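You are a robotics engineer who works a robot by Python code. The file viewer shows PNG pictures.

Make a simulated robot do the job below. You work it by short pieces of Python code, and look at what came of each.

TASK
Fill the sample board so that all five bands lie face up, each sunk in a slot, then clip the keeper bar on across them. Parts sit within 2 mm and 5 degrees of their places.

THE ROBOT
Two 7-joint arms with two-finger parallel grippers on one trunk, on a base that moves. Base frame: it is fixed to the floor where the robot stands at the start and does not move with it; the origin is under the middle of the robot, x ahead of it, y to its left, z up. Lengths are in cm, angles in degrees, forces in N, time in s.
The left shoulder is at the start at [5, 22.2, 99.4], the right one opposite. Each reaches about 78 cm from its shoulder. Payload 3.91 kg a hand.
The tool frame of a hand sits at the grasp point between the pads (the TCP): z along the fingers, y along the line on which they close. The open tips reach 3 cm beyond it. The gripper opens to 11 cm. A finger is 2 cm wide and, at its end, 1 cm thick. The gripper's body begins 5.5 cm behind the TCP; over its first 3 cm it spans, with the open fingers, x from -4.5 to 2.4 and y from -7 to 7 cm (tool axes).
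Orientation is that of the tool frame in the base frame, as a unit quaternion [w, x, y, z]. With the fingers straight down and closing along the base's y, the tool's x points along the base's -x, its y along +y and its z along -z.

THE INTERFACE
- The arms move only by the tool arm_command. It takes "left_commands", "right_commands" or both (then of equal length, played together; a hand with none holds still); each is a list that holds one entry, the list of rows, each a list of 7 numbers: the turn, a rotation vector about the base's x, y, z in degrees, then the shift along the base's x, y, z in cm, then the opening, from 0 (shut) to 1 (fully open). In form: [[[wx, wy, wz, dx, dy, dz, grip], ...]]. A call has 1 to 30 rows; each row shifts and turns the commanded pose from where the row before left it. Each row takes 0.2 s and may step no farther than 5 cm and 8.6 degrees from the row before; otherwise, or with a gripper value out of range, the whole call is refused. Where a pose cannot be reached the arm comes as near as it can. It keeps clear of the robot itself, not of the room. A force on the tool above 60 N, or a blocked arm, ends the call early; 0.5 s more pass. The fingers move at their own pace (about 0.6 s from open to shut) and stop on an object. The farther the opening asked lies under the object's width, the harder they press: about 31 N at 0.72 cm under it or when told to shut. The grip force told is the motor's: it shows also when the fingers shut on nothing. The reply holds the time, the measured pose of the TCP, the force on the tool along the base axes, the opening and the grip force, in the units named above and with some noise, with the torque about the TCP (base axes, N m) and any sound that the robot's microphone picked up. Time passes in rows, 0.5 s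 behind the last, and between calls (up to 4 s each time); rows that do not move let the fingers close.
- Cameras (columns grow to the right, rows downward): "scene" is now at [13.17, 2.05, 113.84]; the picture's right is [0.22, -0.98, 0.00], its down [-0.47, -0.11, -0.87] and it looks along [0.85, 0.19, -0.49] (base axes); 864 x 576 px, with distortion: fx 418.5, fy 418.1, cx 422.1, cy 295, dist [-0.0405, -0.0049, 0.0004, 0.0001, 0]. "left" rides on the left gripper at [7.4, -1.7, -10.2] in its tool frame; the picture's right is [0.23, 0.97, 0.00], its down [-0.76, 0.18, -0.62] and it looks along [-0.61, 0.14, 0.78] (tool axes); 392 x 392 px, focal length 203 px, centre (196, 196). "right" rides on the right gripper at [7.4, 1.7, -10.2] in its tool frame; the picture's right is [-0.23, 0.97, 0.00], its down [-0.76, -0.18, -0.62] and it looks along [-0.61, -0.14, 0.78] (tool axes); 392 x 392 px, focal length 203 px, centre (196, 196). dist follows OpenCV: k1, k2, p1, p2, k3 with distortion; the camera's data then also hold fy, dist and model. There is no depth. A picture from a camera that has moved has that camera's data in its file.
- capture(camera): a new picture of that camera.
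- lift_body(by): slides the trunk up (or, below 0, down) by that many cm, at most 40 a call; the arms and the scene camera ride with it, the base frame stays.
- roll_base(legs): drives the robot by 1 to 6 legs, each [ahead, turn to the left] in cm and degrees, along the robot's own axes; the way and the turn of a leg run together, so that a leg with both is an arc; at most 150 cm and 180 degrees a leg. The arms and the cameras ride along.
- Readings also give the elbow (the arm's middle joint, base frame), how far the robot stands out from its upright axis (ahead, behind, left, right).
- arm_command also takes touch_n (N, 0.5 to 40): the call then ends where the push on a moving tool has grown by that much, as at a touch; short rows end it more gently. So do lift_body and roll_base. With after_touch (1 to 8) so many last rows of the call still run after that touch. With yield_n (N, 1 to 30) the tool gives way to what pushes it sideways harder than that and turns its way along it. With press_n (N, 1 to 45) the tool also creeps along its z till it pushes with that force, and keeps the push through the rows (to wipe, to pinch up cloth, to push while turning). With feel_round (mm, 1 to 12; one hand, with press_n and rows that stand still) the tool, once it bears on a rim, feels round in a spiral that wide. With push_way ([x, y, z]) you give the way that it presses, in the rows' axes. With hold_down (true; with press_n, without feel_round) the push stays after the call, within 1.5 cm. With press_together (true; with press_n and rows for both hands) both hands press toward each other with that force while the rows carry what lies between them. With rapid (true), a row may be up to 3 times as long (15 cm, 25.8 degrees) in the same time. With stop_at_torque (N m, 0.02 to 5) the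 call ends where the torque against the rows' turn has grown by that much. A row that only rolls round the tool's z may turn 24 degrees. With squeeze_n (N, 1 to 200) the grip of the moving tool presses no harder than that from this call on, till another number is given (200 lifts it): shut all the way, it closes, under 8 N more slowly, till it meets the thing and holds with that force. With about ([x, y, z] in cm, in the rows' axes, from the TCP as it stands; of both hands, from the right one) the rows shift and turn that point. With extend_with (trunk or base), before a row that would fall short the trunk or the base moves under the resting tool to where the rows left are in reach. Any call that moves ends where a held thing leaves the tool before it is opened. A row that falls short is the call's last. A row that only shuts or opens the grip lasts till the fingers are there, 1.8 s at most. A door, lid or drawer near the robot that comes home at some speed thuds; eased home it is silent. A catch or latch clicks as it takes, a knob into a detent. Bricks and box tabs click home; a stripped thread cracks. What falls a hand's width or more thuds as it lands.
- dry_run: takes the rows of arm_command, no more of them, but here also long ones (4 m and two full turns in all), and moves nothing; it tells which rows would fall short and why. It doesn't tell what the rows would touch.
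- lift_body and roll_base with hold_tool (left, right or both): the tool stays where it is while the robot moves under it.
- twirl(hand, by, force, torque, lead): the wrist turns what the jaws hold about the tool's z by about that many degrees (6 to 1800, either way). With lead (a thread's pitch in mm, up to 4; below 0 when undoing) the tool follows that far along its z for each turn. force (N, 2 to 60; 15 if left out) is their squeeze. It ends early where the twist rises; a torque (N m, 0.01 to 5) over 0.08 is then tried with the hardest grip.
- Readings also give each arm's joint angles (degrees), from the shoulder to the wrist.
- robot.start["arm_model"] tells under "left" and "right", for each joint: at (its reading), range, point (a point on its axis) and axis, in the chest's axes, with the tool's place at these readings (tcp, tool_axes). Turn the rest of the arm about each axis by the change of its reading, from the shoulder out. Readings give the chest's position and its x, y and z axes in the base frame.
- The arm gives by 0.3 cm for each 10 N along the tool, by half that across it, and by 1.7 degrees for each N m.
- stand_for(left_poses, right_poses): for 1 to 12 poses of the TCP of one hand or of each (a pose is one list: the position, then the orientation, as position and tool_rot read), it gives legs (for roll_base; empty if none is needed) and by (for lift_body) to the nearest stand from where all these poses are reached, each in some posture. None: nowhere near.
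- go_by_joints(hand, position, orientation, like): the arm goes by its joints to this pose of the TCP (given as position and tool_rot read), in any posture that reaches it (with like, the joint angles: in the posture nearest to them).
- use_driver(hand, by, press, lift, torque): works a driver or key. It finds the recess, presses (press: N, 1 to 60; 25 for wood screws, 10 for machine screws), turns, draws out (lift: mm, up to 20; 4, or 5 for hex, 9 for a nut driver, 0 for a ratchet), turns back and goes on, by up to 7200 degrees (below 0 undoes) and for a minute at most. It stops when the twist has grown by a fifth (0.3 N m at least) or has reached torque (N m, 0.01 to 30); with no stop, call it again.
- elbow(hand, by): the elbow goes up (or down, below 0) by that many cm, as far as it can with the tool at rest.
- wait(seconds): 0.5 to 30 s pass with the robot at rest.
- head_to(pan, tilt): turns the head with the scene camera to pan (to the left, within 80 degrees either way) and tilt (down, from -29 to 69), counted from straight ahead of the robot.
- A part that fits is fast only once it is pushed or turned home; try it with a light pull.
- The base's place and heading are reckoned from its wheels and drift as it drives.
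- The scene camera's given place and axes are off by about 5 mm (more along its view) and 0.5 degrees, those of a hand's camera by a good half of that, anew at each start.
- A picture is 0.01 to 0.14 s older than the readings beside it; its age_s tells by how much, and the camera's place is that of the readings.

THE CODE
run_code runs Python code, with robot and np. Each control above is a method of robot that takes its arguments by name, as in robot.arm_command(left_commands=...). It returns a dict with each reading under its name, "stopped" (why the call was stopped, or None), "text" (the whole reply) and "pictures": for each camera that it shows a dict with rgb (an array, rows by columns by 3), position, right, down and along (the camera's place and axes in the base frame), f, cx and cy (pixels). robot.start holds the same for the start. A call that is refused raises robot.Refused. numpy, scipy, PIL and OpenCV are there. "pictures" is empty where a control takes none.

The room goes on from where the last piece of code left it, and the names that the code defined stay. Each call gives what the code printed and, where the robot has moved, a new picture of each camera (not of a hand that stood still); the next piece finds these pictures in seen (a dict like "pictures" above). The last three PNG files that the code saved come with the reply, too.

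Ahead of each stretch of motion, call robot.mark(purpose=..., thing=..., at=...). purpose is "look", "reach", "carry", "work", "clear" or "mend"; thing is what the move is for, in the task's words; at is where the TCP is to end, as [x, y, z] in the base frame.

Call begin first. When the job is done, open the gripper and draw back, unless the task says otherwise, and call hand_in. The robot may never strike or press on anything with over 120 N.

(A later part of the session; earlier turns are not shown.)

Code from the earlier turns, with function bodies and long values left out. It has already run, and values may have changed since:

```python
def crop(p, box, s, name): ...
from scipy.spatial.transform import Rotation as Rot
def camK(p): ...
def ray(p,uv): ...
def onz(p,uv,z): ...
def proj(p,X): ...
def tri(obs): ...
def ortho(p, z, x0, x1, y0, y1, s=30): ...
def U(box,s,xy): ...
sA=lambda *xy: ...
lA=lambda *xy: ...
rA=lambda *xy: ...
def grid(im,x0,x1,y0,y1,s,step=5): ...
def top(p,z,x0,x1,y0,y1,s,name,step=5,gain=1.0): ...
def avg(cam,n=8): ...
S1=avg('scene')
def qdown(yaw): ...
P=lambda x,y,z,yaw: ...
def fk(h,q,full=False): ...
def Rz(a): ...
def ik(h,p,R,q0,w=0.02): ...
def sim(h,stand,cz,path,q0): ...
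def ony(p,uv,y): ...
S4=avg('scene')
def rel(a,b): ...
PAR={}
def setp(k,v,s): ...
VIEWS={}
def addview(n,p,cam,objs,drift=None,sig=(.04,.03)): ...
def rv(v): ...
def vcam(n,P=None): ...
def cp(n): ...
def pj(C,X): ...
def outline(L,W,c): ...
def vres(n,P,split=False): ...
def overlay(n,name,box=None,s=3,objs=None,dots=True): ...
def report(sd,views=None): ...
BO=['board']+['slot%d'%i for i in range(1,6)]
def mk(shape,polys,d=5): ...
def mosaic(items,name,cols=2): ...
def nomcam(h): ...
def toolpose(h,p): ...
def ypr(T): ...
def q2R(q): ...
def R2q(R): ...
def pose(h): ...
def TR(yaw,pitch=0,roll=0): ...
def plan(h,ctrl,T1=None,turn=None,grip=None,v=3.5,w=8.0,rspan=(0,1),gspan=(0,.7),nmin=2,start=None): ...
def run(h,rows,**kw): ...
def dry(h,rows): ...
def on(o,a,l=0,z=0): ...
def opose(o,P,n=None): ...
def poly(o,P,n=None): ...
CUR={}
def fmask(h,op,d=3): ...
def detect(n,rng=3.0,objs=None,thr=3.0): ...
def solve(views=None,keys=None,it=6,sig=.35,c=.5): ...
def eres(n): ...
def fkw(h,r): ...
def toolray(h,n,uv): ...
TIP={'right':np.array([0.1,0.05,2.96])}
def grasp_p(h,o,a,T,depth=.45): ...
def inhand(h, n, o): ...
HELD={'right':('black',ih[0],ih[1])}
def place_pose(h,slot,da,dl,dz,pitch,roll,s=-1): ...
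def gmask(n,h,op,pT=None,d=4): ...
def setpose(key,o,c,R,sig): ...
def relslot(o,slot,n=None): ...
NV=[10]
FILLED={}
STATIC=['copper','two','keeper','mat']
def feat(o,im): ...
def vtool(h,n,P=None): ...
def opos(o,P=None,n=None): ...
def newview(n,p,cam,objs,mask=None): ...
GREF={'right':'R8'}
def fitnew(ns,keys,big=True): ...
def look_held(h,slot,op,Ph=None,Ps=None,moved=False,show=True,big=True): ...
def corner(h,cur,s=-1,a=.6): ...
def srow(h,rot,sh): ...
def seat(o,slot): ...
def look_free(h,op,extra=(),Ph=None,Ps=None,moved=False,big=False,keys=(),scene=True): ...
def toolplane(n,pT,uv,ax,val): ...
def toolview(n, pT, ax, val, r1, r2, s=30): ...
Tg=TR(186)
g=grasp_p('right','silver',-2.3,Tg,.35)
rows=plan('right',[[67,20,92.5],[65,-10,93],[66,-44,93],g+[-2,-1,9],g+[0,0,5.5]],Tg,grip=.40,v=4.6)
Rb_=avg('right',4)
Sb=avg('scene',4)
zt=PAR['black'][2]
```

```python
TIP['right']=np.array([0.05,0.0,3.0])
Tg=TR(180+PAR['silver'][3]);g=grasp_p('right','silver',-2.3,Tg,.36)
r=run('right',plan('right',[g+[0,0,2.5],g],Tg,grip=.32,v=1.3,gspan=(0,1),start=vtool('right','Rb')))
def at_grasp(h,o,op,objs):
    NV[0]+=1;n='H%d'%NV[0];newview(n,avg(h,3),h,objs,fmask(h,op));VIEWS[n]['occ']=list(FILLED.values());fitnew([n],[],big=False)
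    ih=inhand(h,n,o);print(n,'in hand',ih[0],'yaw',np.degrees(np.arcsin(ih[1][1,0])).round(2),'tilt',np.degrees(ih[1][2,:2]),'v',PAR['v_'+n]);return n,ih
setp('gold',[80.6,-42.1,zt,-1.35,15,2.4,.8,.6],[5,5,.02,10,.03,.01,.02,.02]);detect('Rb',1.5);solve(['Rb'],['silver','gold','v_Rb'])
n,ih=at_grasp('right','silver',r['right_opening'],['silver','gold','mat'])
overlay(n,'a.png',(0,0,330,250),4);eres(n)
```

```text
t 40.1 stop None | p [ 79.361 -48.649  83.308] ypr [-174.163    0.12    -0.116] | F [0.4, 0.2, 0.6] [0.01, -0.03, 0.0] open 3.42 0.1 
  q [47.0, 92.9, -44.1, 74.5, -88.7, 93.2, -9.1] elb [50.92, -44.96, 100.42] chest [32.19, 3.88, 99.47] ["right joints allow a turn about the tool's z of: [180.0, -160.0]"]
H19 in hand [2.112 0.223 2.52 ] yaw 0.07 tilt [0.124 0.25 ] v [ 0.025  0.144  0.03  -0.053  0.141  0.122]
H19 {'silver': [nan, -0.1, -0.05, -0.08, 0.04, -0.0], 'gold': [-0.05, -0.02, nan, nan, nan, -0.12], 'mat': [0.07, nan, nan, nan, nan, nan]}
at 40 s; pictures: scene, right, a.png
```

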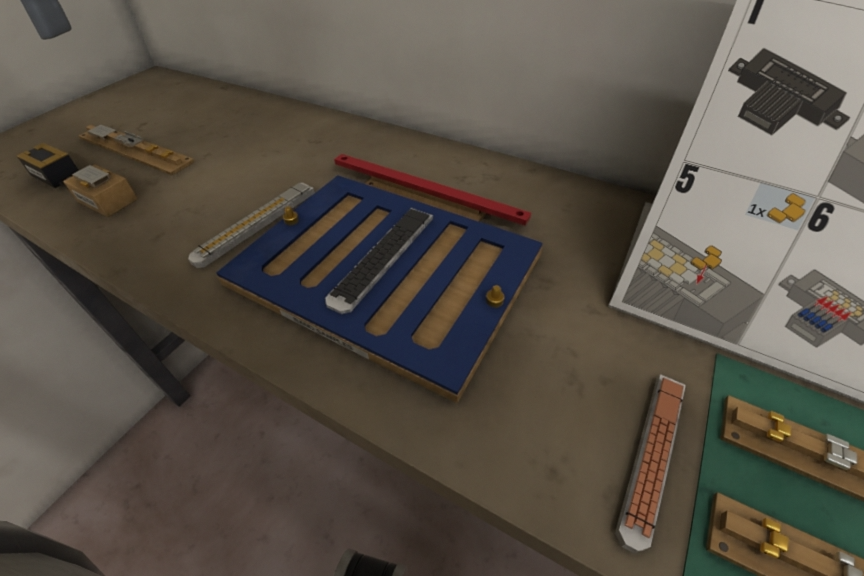

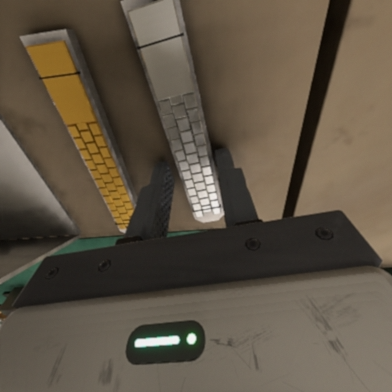

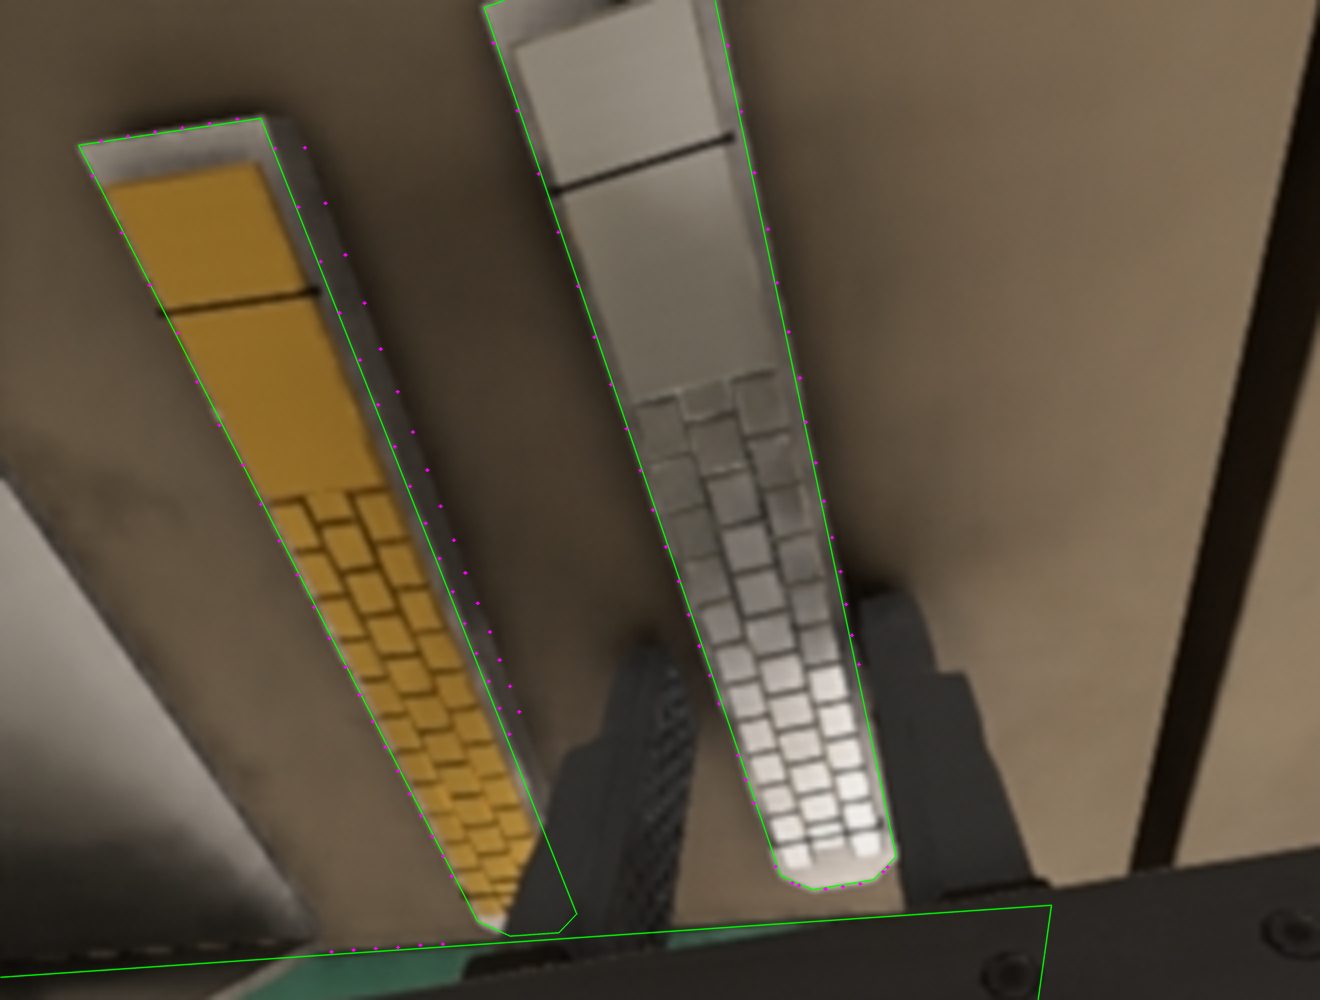

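```python
def close_on(h,o,objs):
    r=run(h,[[0,0,0,0,0,0,0.]]*2);b=PAR[o];k='g_'+o
    setp(k,[b[0],b[1],0,b[3],0,0],[.5,.5,.02,2,.1,.1]);CUR[o]=k
    NV[0]+=1;n='H%d'%NV[0];newview(n,avg(h,3),h,objs,fmask(h,r[h+'_opening']));VIEWS[n]['occ']=list(FILLED.values());fitnew([n],[k],big=False)
    ih=inhand(h,n,o);print(n,'in hand',ih[0],'yaw',np.degrees(np.arcsin(ih[1][1,0])).round(2));GREF[h]=n;HELD[h]=(o,ih[0],ih[1])
    if o in STATIC: STATIC.remove(o)
    return r
def look_held(h,slot,op,moved=False,show=True,big=False):
    NV[0]+=1;k=NV[0];o,t,Rh=HELD[h];Ph=avg(h,3);Ps=avg('scene',3);nh,ns='H%d'%k,'S%d'%k
    key='sl%d'%k;setp(key,[0]*6,[.05,.03,.015,.15,.25,.3]);CUR[o]=(h,nh,key,GREF[h]);keys=[key]
    if moved: setp('mvB%d'%k,PAR[CUR['board']],[1,1,.001,2,.001,.001]);CUR['board']='mvB%d'%k;keys.append(CUR['board'])
    objs=[x for x in BO if x not in FILLED]+[o]+[x for x in STATIC if x!=o]
    newview(nh,Ph,h,objs,fmask(h,op));newview(ns,Ps,'scene',objs);VIEWS[ns]['mask']=gmask(ns,h,op)
    for n in(nh,ns): VIEWS[n]['occ']=[o]+list(FILLED.values())
    fitnew([nh,ns],keys,big)
    if slot: relslot(o,slot)
    ih=inhand(h,nh,o);print('slip',PAR[key],'in hand',ih[0],'board',PAR[CUR['board']][[0,1,3]],'v',PAR['v_'+nh])
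    HELD[h]=(o,ih[0],ih[1])
    if show:
        overlay(nh,'a.png',(0,0,392,260),3);u=pj(vcam(ns),opos(o)[0][None])[0].astype(int)
        overlay(ns,'b.png',(max(0,u[0]-130),max(0,u[1]-100),u[0]+130,u[1]+110),4)
    return ih[2],ih[3]
r=close_on('right','silver',['silver','gold','mat'])
ph,Th=place_pose('right','slot5',.45,.25,1.0,4.5,9);print(ph,ypr(Th))
p0,_=pose('right')
rows=plan('right',[p0+[0,0,5],p0+[-3,0,9],[64,-46,93],[63.5,-12,93],ph+[-2,-8,5.5],ph+[0,0,4],ph],Th,rspan=(.3,.93),v=4.0)
print(len(rows));dry('right',rows[:30]);print((p0+np.cumsum(np.array(rows)[:,3:6],0)).round(1))
```

```text
t 40.9 stop None | p [ 79.367 -48.652  83.304] ypr [-174.174    0.146   -0.085] | F [-0.2, 0.0, -0.1] [0.0, -0.07, -0.01] open 2.52 30.4 
  q [47.0, 93.0, -44.1, 74.5, -88.7, 93.2, -9.1] elb [50.92, -44.96, 100.42] chest [32.19, 3.88, 99.47] ["right joints allow a turn about the tool's z of: [180.0, -160.0]"]
H20 in hand [1.723 0.003 2.723] yaw 0.24
[66.604 18.262 86.85 ] [179.102   4.14   -9.148]
24
every row is in reach
[[ 79.3 -48.7  84.6]
 [ 79.1 -48.7  87.2]
 [ 77.5 -48.6  90.7]
 [ 73.9 -48.1  92.2]
 [ 70.1 -47.3  92.7]
 [ 66.9 -45.   92.8]
 [ 65.3 -41.5  92.9]
 [ 64.4 -37.7  93. ]
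 [ 64.  -33.7  93. ]
 [ 63.8 -29.8  93. ]
 [ 63.7 -25.9  93. ]
 [ 63.7 -21.9  93. ]
 [ 63.7 -18.   93. ]
 [ 63.7 -14.1  92.9]
 [ 63.7 -10.1  92.9]
 [ 63.8  -6.2  92.8]
 [ 64.   -2.3  92.7]
 [ 64.2   1.7  92.6]
 [ 64.5   5.6  92.4]
 [ 64.8   9.5  92.2]
 [ 65.4  13.4  91.7]
 [ 66.3  16.9  90.4]
 [ 66.6  18.1  88.2]
 [ 66.6  18.3  86.9]]
at 41 s; pictures: scene, right
```

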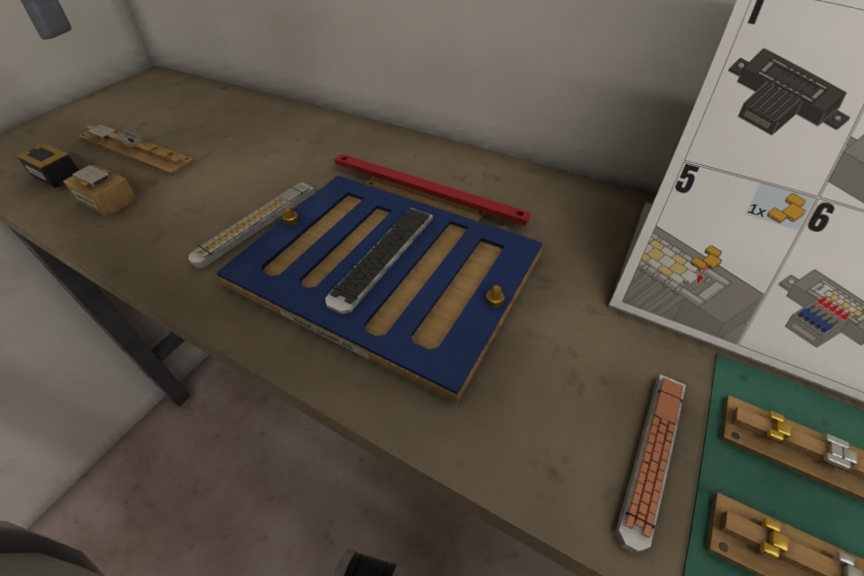

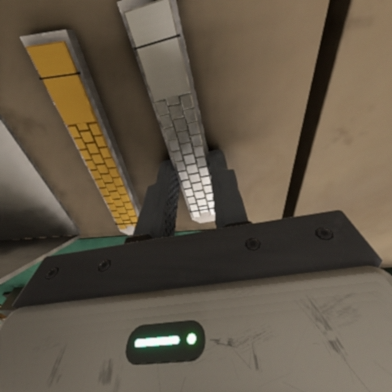

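```python
def refit(ns,keys,steps=((3,2),(1.5,.5))):
    for rng,c in steps:
        for n in ns: detect(n,rng,thr=2)
        solve(ns,keys+['v_'+n for n in ns],it=3,c=c)
setp('v_H20',PAR['v_H19'],[.05]*3+[.02]*3);b=PAR['silver'];PAR['g_silver']=np.array([b[0],b[1]+.2,0,b[3],0,0])
refit(['H20'],['g_silver']);ih=inhand('right','H20','silver');print(ih[0],PAR['g_silver']);eres('H20');HELD['right']=('silver',ih[0],ih[1])
assert abs(ih[0][0]-2.1)<.15
ph,Th=place_pose('right','slot5',.3,.4,1.1,4.5,9);print(ph,ypr(Th))
rows=plan('right',[p0+[0,0,5],p0+[-3,0,9],[64,-46,93],[63.5,-12,93],ph+[-2,-6,5.5],ph+[0,0,4],ph],Th,rspan=(.3,.93),v=3.6)
robot.mark(purpose='carry',thing='silver band',at=place_pose('right','slot5',0,0,-.35,0,0)[0].tolist())
r=run('right',rows)
cur=look_held('right','slot5',2.52,moved=True)
```

```text
[2.136 0.01  2.496] [ 81.324 -48.305   0.011   5.324  -0.016   0.002]
H20 {'silver': [nan, -0.06, -0.03, 0.01, nan, -0.06], 'gold': [-0.04, -0.05, nan, nan, nan, -0.06], 'mat': [0.03, nan, nan, nan, nan, nan]}
[66.04  18.459 86.675] [179.174   4.699  -9.202]
t 46.8 stop None | p [65.984 18.257 86.629] ypr [179.511   4.465  -8.977] | F [0.3, -0.9, 0.0] [0.01, 0.04, -0.01] open 2.52 30.6 
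  q [94.2, 10.3, -83.0, 104.4, -91.3, 89.4, 108.8] elb [72.09, -12.17, 102.03] chest [32.2, 3.87, 99.48] ["right joints allow a turn about the tool's z of: [60.0, -280.0]"]
silver vs slot5 nose [0.124 0.176 1.149] shoulder- [0.144 0.194 1.003] tail [0.078 0.257 2.323] ypr [ 0.312 -4.49   8.584]
slip [-0.027 -0.013 -0.022  0.001  0.137  0.079] in hand [2.108 0.    2.469] board [68.366 27.395 -1.184] v [-0.124 -0.199 -0.02  -0.064  0.044  0.113]
at 47 s; pictures: scene, right, a.png, b.png
```

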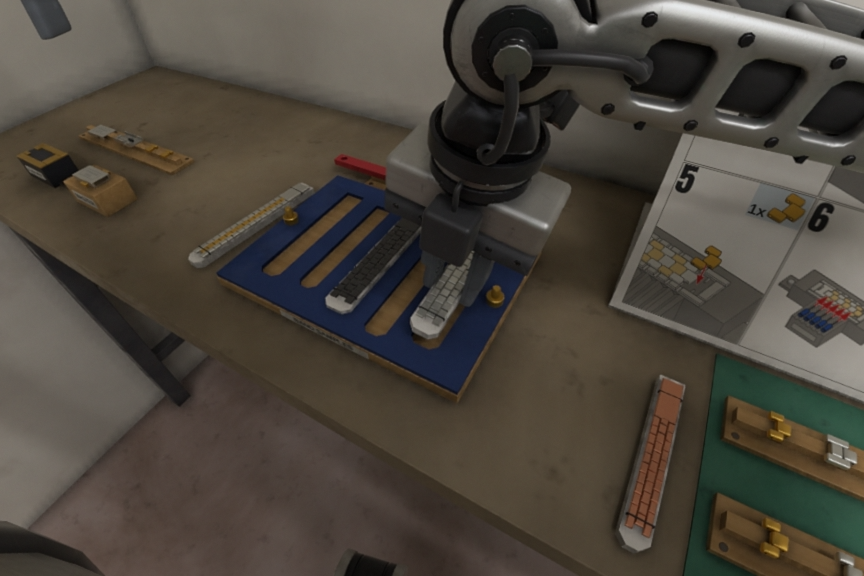

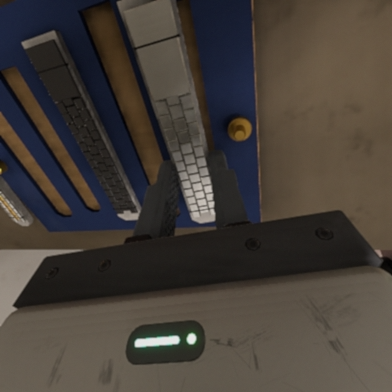

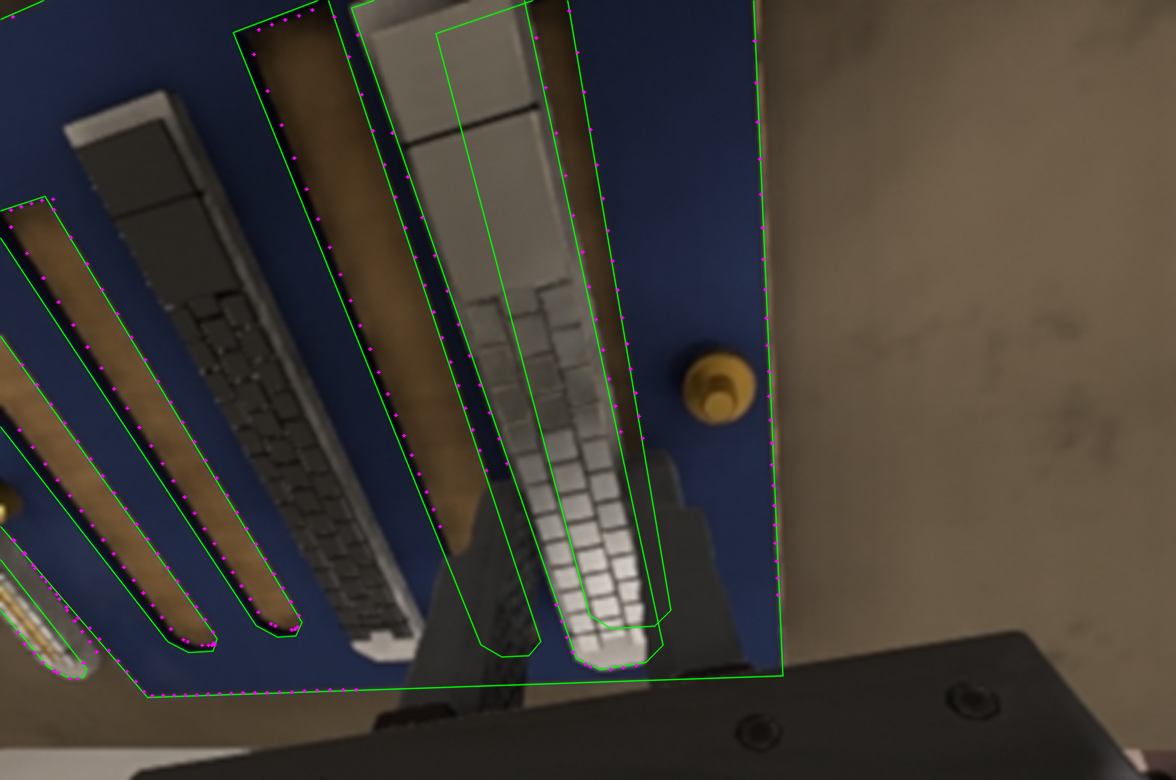

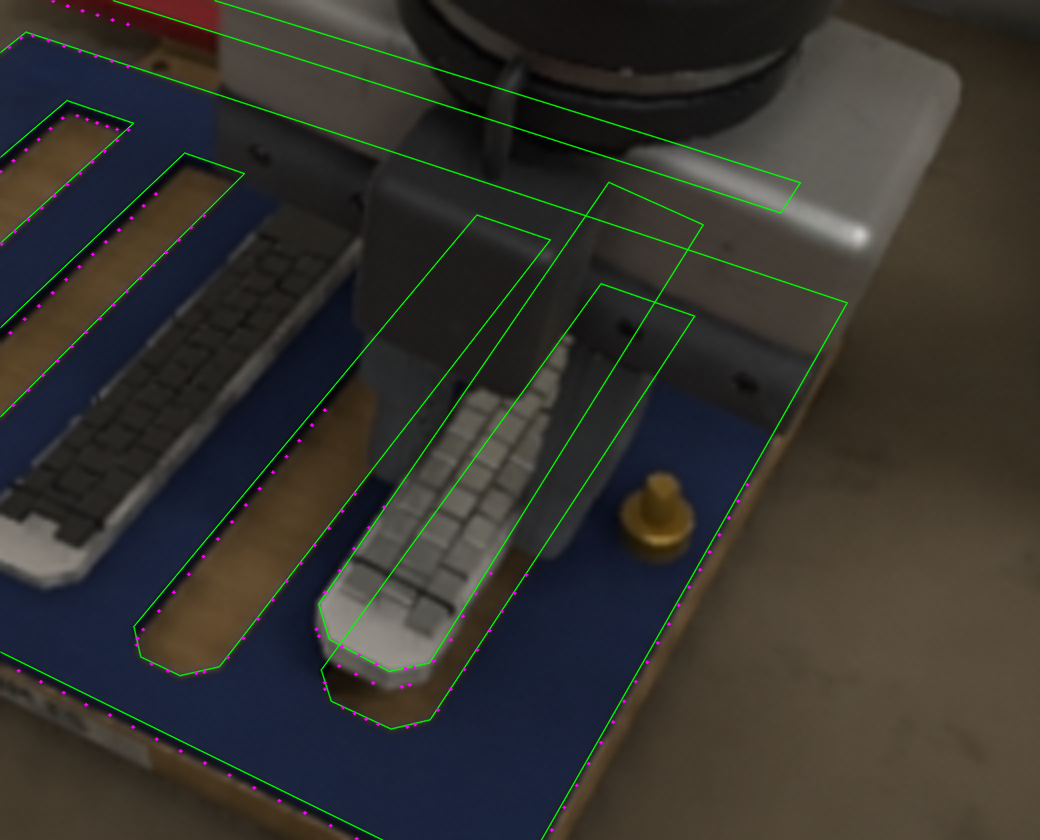

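```python
def rs(h,slot,s=-1):
    o=HELD[h][0];c,R=opos(o);cb,Rb=opos('board');b=PAR[o];sl=PAR[slot];f=lambda v:Rb.T@(c+R@np.array(v)-cb)-[sl[0]+v[0],sl[1]+v[1],0]
    return f([-b[4]/2,0,-.8]),f([-b[4]/2+.6,s*b[5]/2,-.8]),f([b[4]/2,0,-.8]),Rot.from_matrix(Rb.T@R).as_euler('ZYX',degrees=True)
def dip(h,slot,op,cur,pitch,s=-1,roll=9,dz=-.22):
    pt,Tt=place_pose(h,slot,.45,-s*.25,dz,pitch,roll,s)
    r=run(h,plan(h,[pt+[0,0,.6],pt],Tt,v=.45,start=cur),touch_n=2.5)
    return look_held(h,slot,op,show=False),r
def to_wall(h,slot,op,cur,s=-1,dz=-.25):
    no,sh,ta,e=rs(h,slot,s);d=np.clip(dz-sh[2],-.3,0)*.8;yw=-e[0] if abs(e[0])>.25 else 0
    rows=[srow(h,[0,0,yw/3],[0,s*.04,d/3])]*3+[srow(h,[0,0,0],[0,s*.045,0])]*int((abs(sh[1])+.12)/.045)
    r=run(h,rows,touch_n=1.5,about=corner(h,cur,s).tolist())
    return look_held(h,slot,op,show=False),r
def level(h,slot,op,cur,s=-1):
    no,sh,ta,e=rs(h,slot,s);Rb=opos('board')[1];d=np.clip(-.28-sh[2],-.15,.08)
    rows=[srow(h,[-(e[2]-s*.3)/7,0,0],[-max(0,no[0]-.25)/7,0,d/7])]*7
    r=run(h,rows,press_n=1.5,push_way=(Rb@[0,s,0]).tolist(),about=corner(h,cur,s).tolist())
    return look_held(h,slot,op,moved=True,show=False),r
def to_end(h,slot,op,cur):
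    no,sh,ta,e=rs(h,slot)
    rows=[srow(h,[0,0,0],[-.05,0,0])]*max(3,int((no[0]+.25)/.05))
    r=run(h,rows,touch_n=2.5);return look_held(h,slot,op,show=False),r
def tail_down(h,slot,op,cur,depth):
    no,sh,ta,e=rs(h,slot);Rb=opos('board')[1];n=7
    rows=[srow(h,[-e[2]/n*.5,-e[1]/n,-e[0]/n*.7],[0,0,(-depth-no[2])/n])]*n
    r=run(h,rows,press_n=1.5,push_way=(Rb@[-1,0,0]).tolist(),about=corner(h,cur,0,0).tolist())
    return look_held(h,slot,op,moved=True),r
cur,r=dip('right','slot5',2.52,cur,4.5)
no,sh,ta,e=rs('right','slot5')
if not r['stopped'] and sh[2]<0 and no[0]>.15: cur,r=to_wall('right','slot5',2.52,cur)
```

```text
t 48.3 stop None | p [66.264 18.454 85.445] ypr [179.022   4.971  -9.224] | F [-0.8, 0.3, -0.7] [-0.03, 0.05, -0.01] open 2.52 30.9 
  q [93.2, 10.4, -84.1, 104.6, -93.0, 88.4, 109.3] elb [71.9, -12.39, 101.32] chest [32.2, 3.88, 99.48] ["right joints allow a turn about the tool's z of: [60.0, -280.0]"]
silver vs slot5 nose [0.378 0.32  0.04 ] shoulder- [ 0.39   0.334 -0.108] tail [0.325 0.283 1.309] ypr [-0.143 -4.854  8.846]
slip [-0.014 -0.012 -0.025  0.004  0.094  0.026] in hand [ 2.121 -0.002  2.468] board [68.366 27.395 -1.184] v [-0.023 -0.182 -0.06   0.045  0.124  0.036]
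t 51.4 stop stopped in row 13 (right hand): the force on the tool changed by as much as was asked; the commanded pose now lies on the row's line, as far along as the tool got | p [66.266 18.133 85.342] ypr [178.862   4.763  -9.285] | F [0.2, 0.4, -0.6] [0.01, 0.02, -0.04] open 2.52 31.0 
  q [93.0, 11.1, -84.2, 105.3, -93.1, 88.3, 109.3] elb [72.07, -12.82, 101.32] chest [32.2, 3.88, 99.48] ["right joints allow a turn about the tool's z of: [60.0, -280.0]", "stopped in row 13 (right hand): the force on the tool changed by as much as was asked; the commanded pose now lies on the row's line, as far along as the tool got"]
silver vs slot5 nose [ 0.427 -0.019 -0.092] shoulder- [ 0.437 -0.005 -0.242] tail [ 0.374 -0.077  1.163] ypr [-0.224 -4.803  8.884]
slip [-0.022 -0.01  -0.026  0.005  0.165  0.051] in hand [2.113 0.002 2.464] board [68.366 27.395 -1.184] v [-0.097 -0.262  0.039  0.046  0.073  0.028]
at 51 s; pictures: scene, right
```

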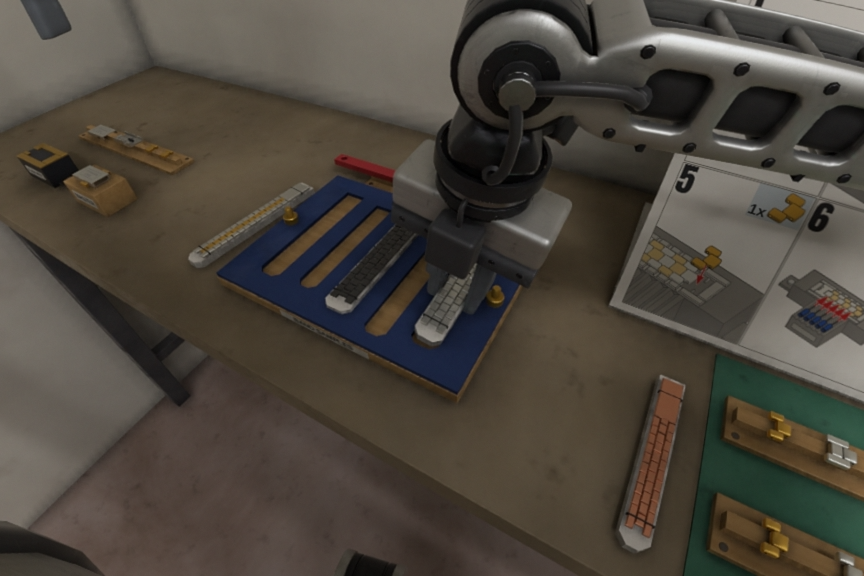

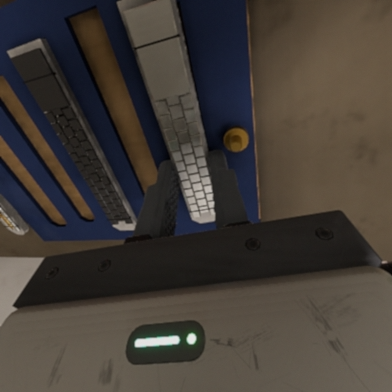

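```python
cur,r=level('right','slot5',2.52,cur)
no,sh,ta,e=rs('right','slot5')
if not r['stopped'] and no[2]<-.1 and abs(no[1])<.08 and r['right_wrist_force'][2]<2: cur,r=to_end('right','slot5',2.52,cur)
```

```text
t 53.3 stop None | p [66.215 18.561 85.039] ypr [179.194   4.752  -0.222] | F [1.4, 3.3, -0.7] [0.11, 0.02, -0.11] open 2.52 31.6 
  q [95.0, 4.8, -86.2, 97.7, -89.1, 94.7, 107.9] elb [71.43, -9.75, 102.54] chest [32.2, 3.9, 99.48] ["right joints allow a turn about the tool's z of: [60.0, -280.0]"]
silver vs slot5 nose [ 0.379 -0.035 -0.392] shoulder- [ 0.38  -0.034 -0.343] tail [ 0.328 -0.002  0.836] ypr [ 0.126 -4.693  0.008]
slip [-0.005 -0.004 -0.033  0.011  0.124 -0.007] in hand [2.13  0.005 2.458] board [68.368 27.379 -1.151] v [ 0.042 -0.128  0.126 -0.002  0.058  0.024]
t 55.9 stop stopped in row 11 (right hand): the force on the tool changed by as much as was asked; the commanded pose now lies on the row's line, as far along as the tool got | p [65.867 18.477 85.069] ypr [179.251   4.773  -0.629] | F [2.0, 4.5, -0.7] [0.14, 0.01, -0.1] open 2.52 31.0 
  q [94.9, 5.0, -86.2, 98.8, -89.2, 94.4, 108.9] elb [71.31, -9.56, 101.87] chest [32.2, 3.9, 99.48] ["right joints allow a turn about the tool's z of: [60.0, -280.0]", "stopped in row 11 (right hand): the force on the tool changed by as much as was asked; the commanded pose now lies on the row's line, as far along as the tool got"]
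silver vs slot5 nose [-0.001 -0.044 -0.449] shoulder- [-0.003 -0.045 -0.407] tail [-0.052 -0.059  0.795] ypr [-0.056 -4.757  0.345]
slip [-0.017 -0.001 -0.032  0.011  0.161 -0.007] in hand [2.118 0.009 2.459] board [68.368 27.379 -1.151] v [ 0.012 -0.046 -0.114 -0.026  0.049  0.11 ]
at 56 s; pictures: scene, right
```

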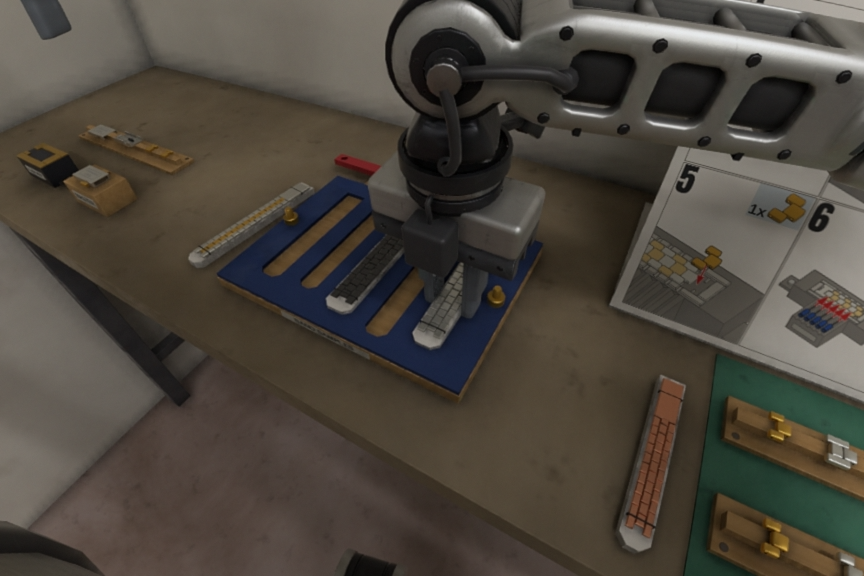

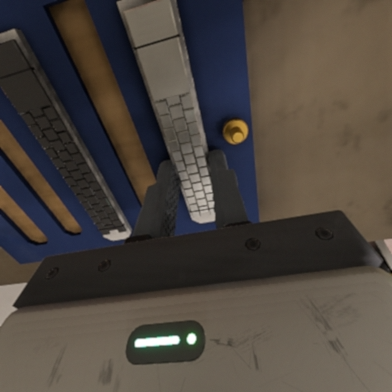

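```python
def tail_down(h,slot,op,cur,depth,r0):
    no,sh,ta,e=rs(h,slot);Rb=opos('board')[1];n=7;fy=(Rb.T@r0[h+'_wrist_force'])[1]
    rows=[srow(h,[-e[2]/n*.5,-e[1]/n,-e[0]/n*.7],[0,fy*.015/n,(-depth-no[2])/n])]*n
    r=run(h,rows,press_n=1.5,push_way=(Rb@[-1,0,0]).tolist(),about=corner(h,cur,0,0).tolist())
    return look_held(h,slot,op,moved=True),r
cur,r=tail_down('right','slot5',2.52,cur,.24,r)
```

```text
t 57.5 stop None | p [66.009 18.414 84.941] ypr [179.297   0.429  -0.191] | F [1.0, 2.4, 1.5] [-0.07, -0.09, -0.23] open 2.52 31.2 
  q [93.5, 5.5, -85.2, 96.2, -86.5, 94.6, 105.9] elb [71.68, -9.65, 101.49] chest [32.2, 3.89, 99.48] ["right joints allow a turn about the tool's z of: [70.0, -270.0]"]
silver vs slot5 nose [-0.009 -0.027 -0.185] shoulder- [-0.01  -0.027 -0.178] tail [-0.01  -0.029 -0.034] ypr [-0.011 -0.576 -0.007]
slip [-0.013 -0.01  -0.033  0.012  0.149  0.064] in hand [2.122 0.002 2.458] board [68.33  27.285 -0.976] v [-0.127 -0.077  0.173 -0.046  0.007  0.049]
at 58 s; pictures: scene, right, a.png, b.png
```

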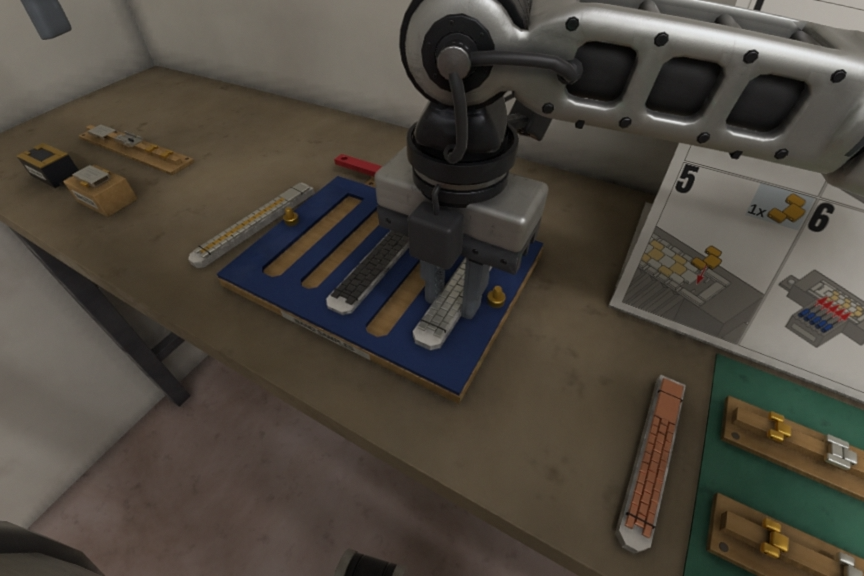

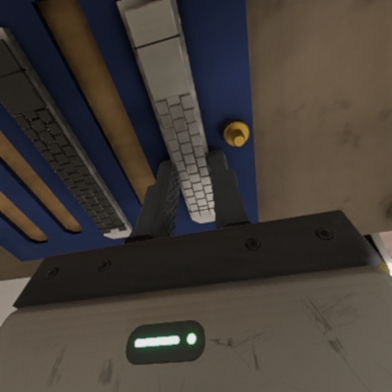

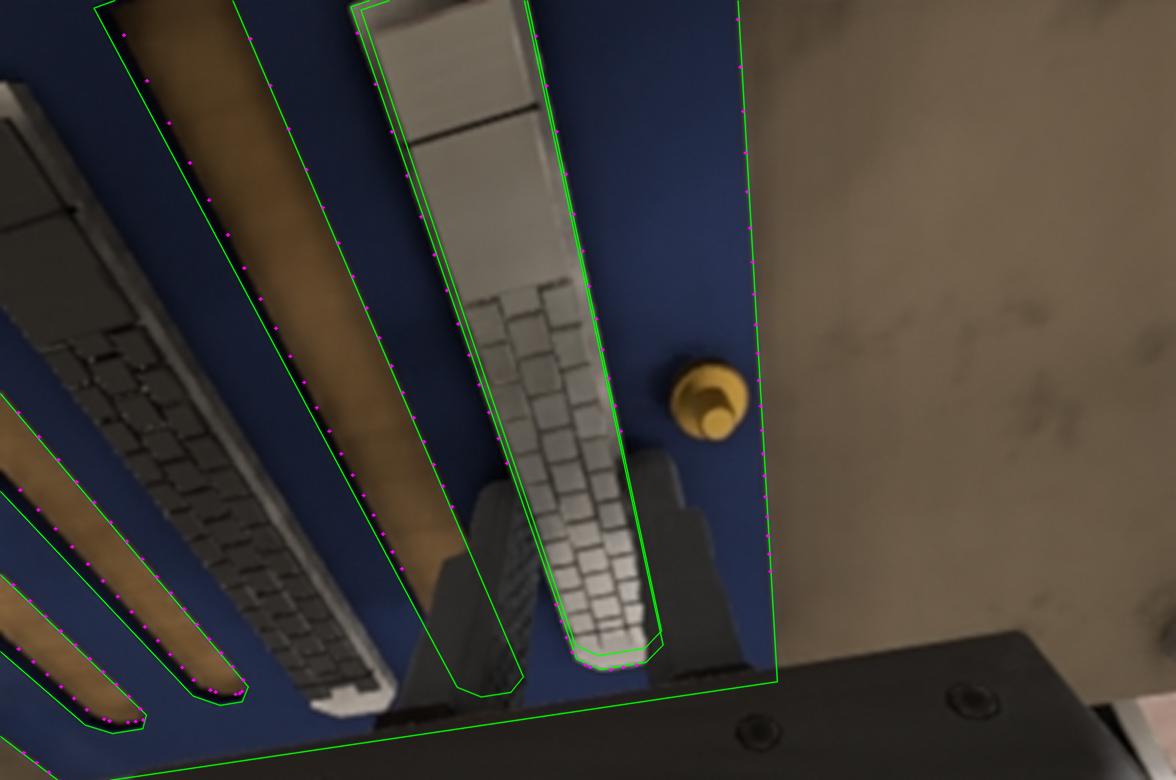

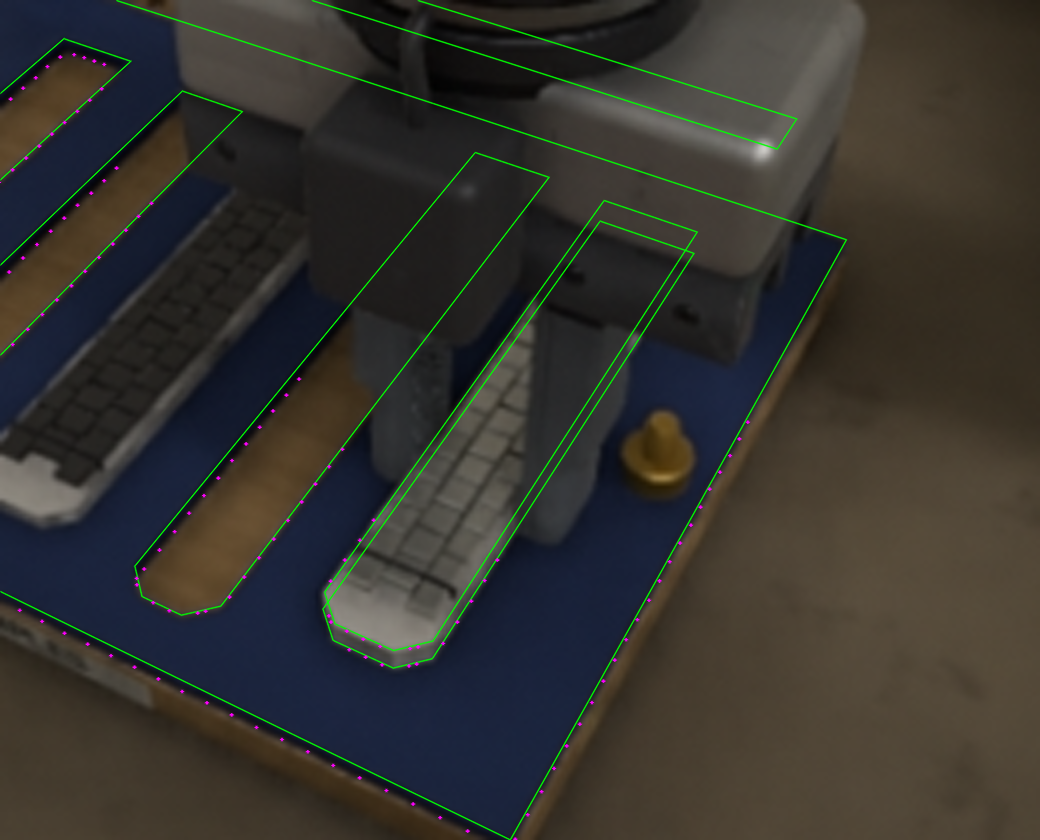

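```python
r=run('right',[srow('right',[0,.16,-.04],[-.005,.008,-.012])]*4,touch_n=5,about=corner('right',cur,0,0).tolist())
cur=look_held('right','slot5',2.52,moved=True,show=False)
```

```text
t 58.5 stop None | p [66.092 18.514 84.827] ypr [179.464  -0.084  -0.195] | F [1.2, 1.8, 4.5] [-0.02, -0.2, -0.25] open 2.52 31.1 
  q [93.3, 5.5, -85.0, 95.6, -86.0, 94.7, 105.3] elb [71.43, -9.89, 101.19] chest [32.18, 3.88, 99.49] ["right joints allow a turn about the tool's z of: [70.0, -270.0]"]
silver vs slot5 nose [-0.019 -0.033 -0.137] shoulder- [-0.015 -0.032 -0.137] tail [-0.019  0.002 -0.199] ypr [ 0.136  0.239 -0.117]
slip [-0.005 -0.01  -0.03   0.009  0.063  0.014] in hand [2.131 0.001 2.464] board [68.332 27.282 -0.969] v [ 0.059 -0.156  0.027  0.037  0.045 -0.001]
at 59 s; pictures: scene
```

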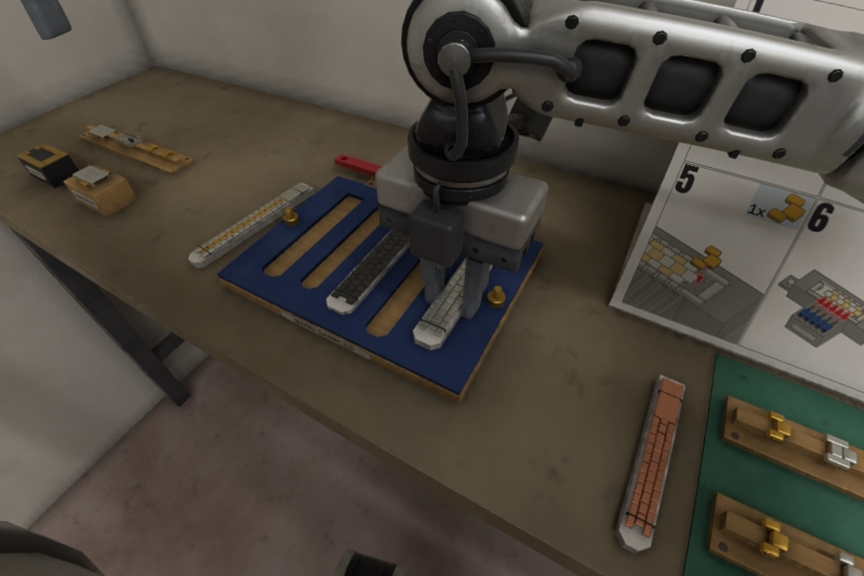

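```python
def release(h,slot,op,go=(0,0),g2=None):
    o=HELD[h][0];p0,T0=pose(h);g=(op+.7)/11;g2=g2 or g
    robot.mark(purpose='clear',thing=NAME[o],at=(p0+[go[0],go[1],4]).tolist())
    r=run(h,[[0,0,0,0,0,.03,g],[0,0,0,0,0,.03,g],[0,0,0,0,0,.3,g],[0,0,0,0,0,1.2,g],[0,0,0,go[0]*.3,go[1]*.3,1.7,g],[0,0,0,go[0]*.7,go[1]*.7,.8,g2]])
    seat(o,slot);nh,ns=look_free(h,r[h+'_opening'],[],moved=True)
    for n in(nh,ns): VIEWS[n]['objs'].append(o);VIEWS[n]['dep'].append('in_'+o)
    refit([nh,ns],['in_'+o]);relslot(o,slot);print(PAR[CUR['board']])
    crop(VIEWS[ns]['p'],(210,160,560,410),4,'a.png');crop(VIEWS[nh]['p'],(0,0,392,260),3,'b.png');return r
NAME=dict(black='black band',silver='silver band',gold='gold band',two='two-tone band',copper='copper band',keeper='keeper bar')
r=release('right','slot5',2.52,(-.3,-.3))
```

```text
t 60.8 stop None | p [65.646 18.107 88.905] ypr [179.515  -0.841  -0.186] | F [-0.9, 0.0, -0.8] [-0.02, 0.01, -0.01] open 3.21 0.0 
  q [96.9, 5.5, -81.3, 95.1, -81.6, 98.1, 105.5] elb [71.41, -9.63, 103.36] chest [32.2, 3.88, 99.48] ["right joints allow a turn about the tool's z of: [70.0, -270.0]"]
silver vs slot5 nose [-0.045 -0.04  -0.362] shoulder- [-0.045 -0.04  -0.355] tail [-0.046 -0.037 -0.198] ypr [ 0.009 -0.625 -0.005]
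[68.328 27.287 -0.    -0.993  0.    -0.   ]
at 61 s; pictures: scene, right, a.png, b.png
```

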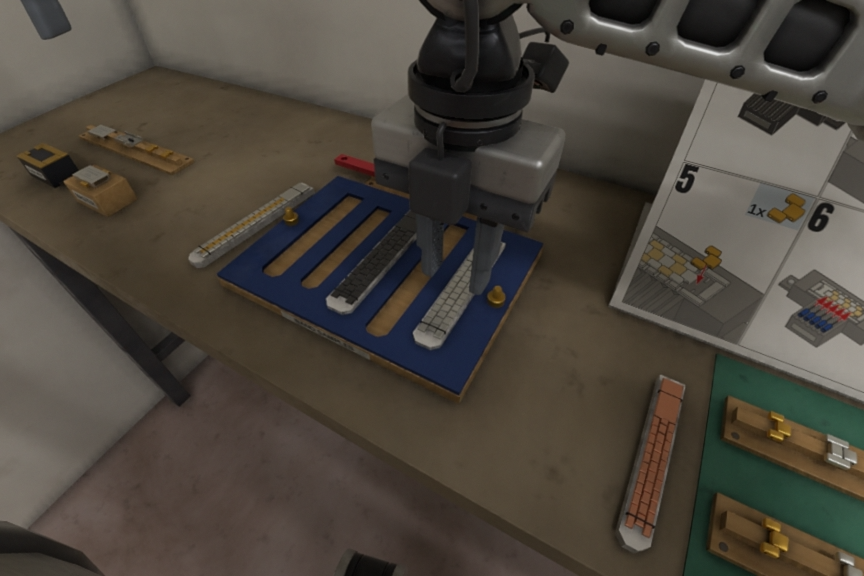

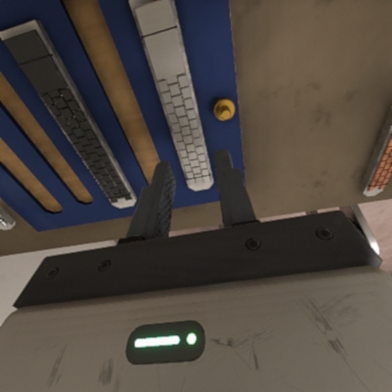

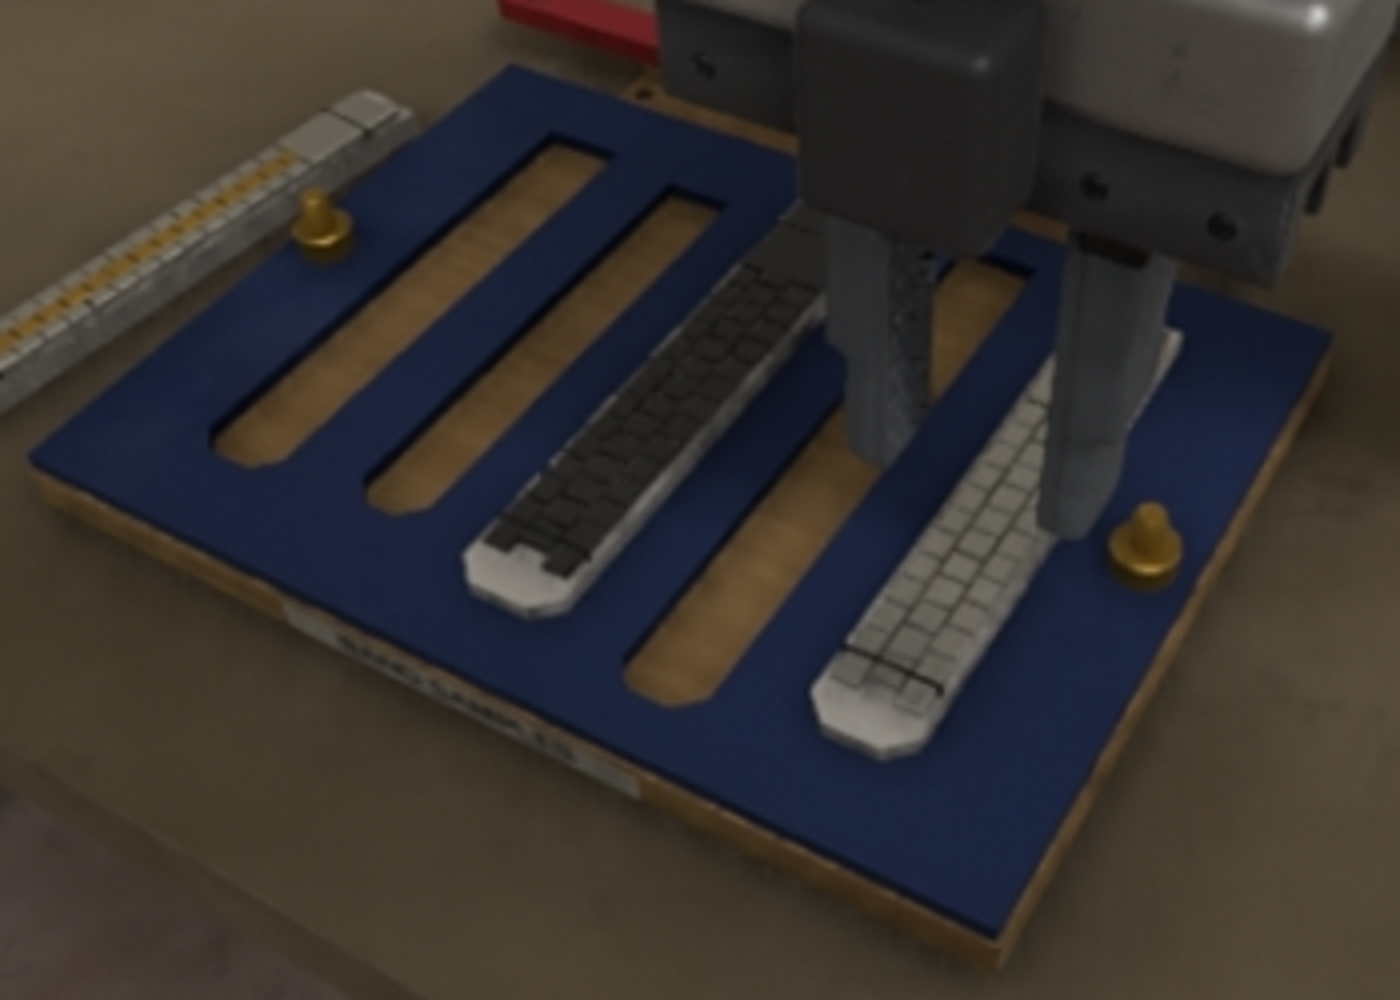

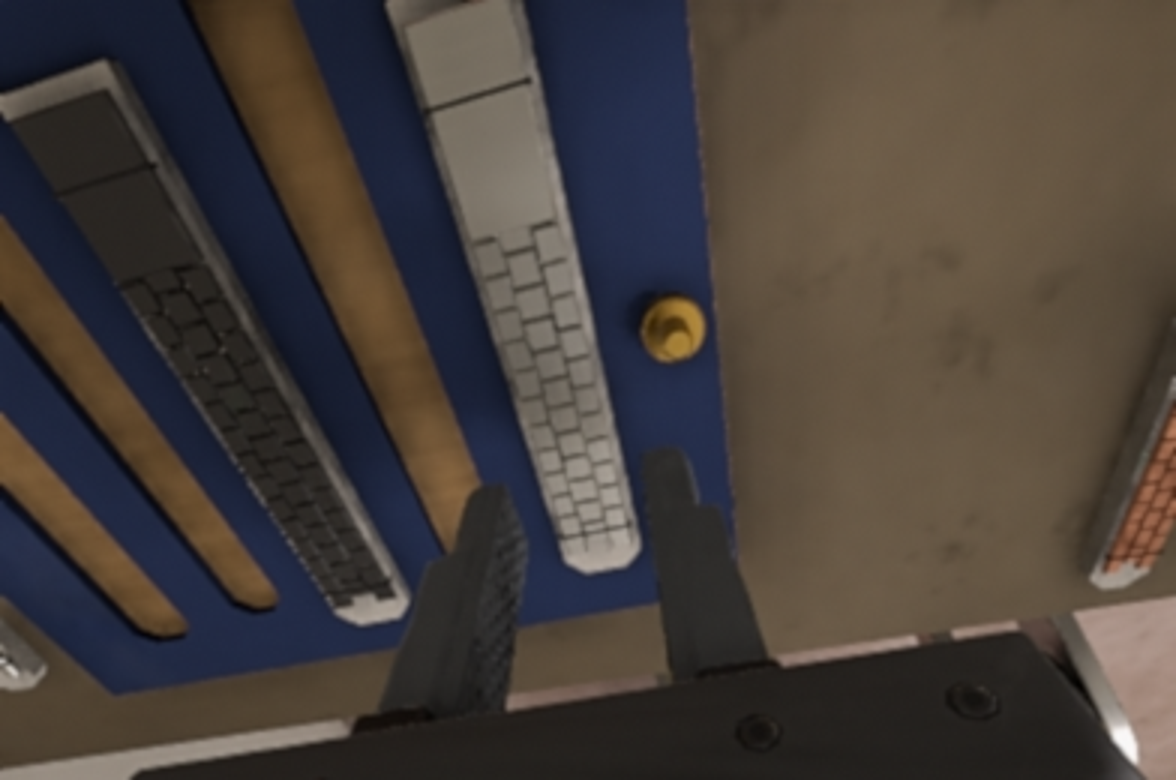

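```python
def lineplane(n,a,b):
    c,v=ray(cp(n),[a,b]);nn=np.cross(v[0],v[1]);nn/=np.linalg.norm(nn);return nn,nn@c
mosaic([(VIEWS['Rb']['p'],(0,170,110,240),6),(VIEWS['H19']['p'],(0,200,110,270),6),(S1,(400,0,510,110),5),(S4,(460,170,570,280),5)],'a.png')
for n,uv in(('Rb',[(0,22),(50,114),(91,191)]),('H19',[(0,117),(40,177),(77,232)])): print(n,onz(cp(n),uv,80.1))
print(PAR['gold'])
```

```text
Rb [[ 88.868 -36.547  80.1  ]
 [ 82.428 -36.375  80.1  ]
 [ 73.498 -36.034  80.1  ]]
H19 [[ 84.541 -36.474  80.1  ]
 [ 79.847 -36.198  80.1  ]
 [ 73.249 -35.843  80.1  ]]
[ 80.607 -42.025  80.786  -1.542  15.      2.396   0.797   0.6  ]
at 61 s; pictures: a.png
```

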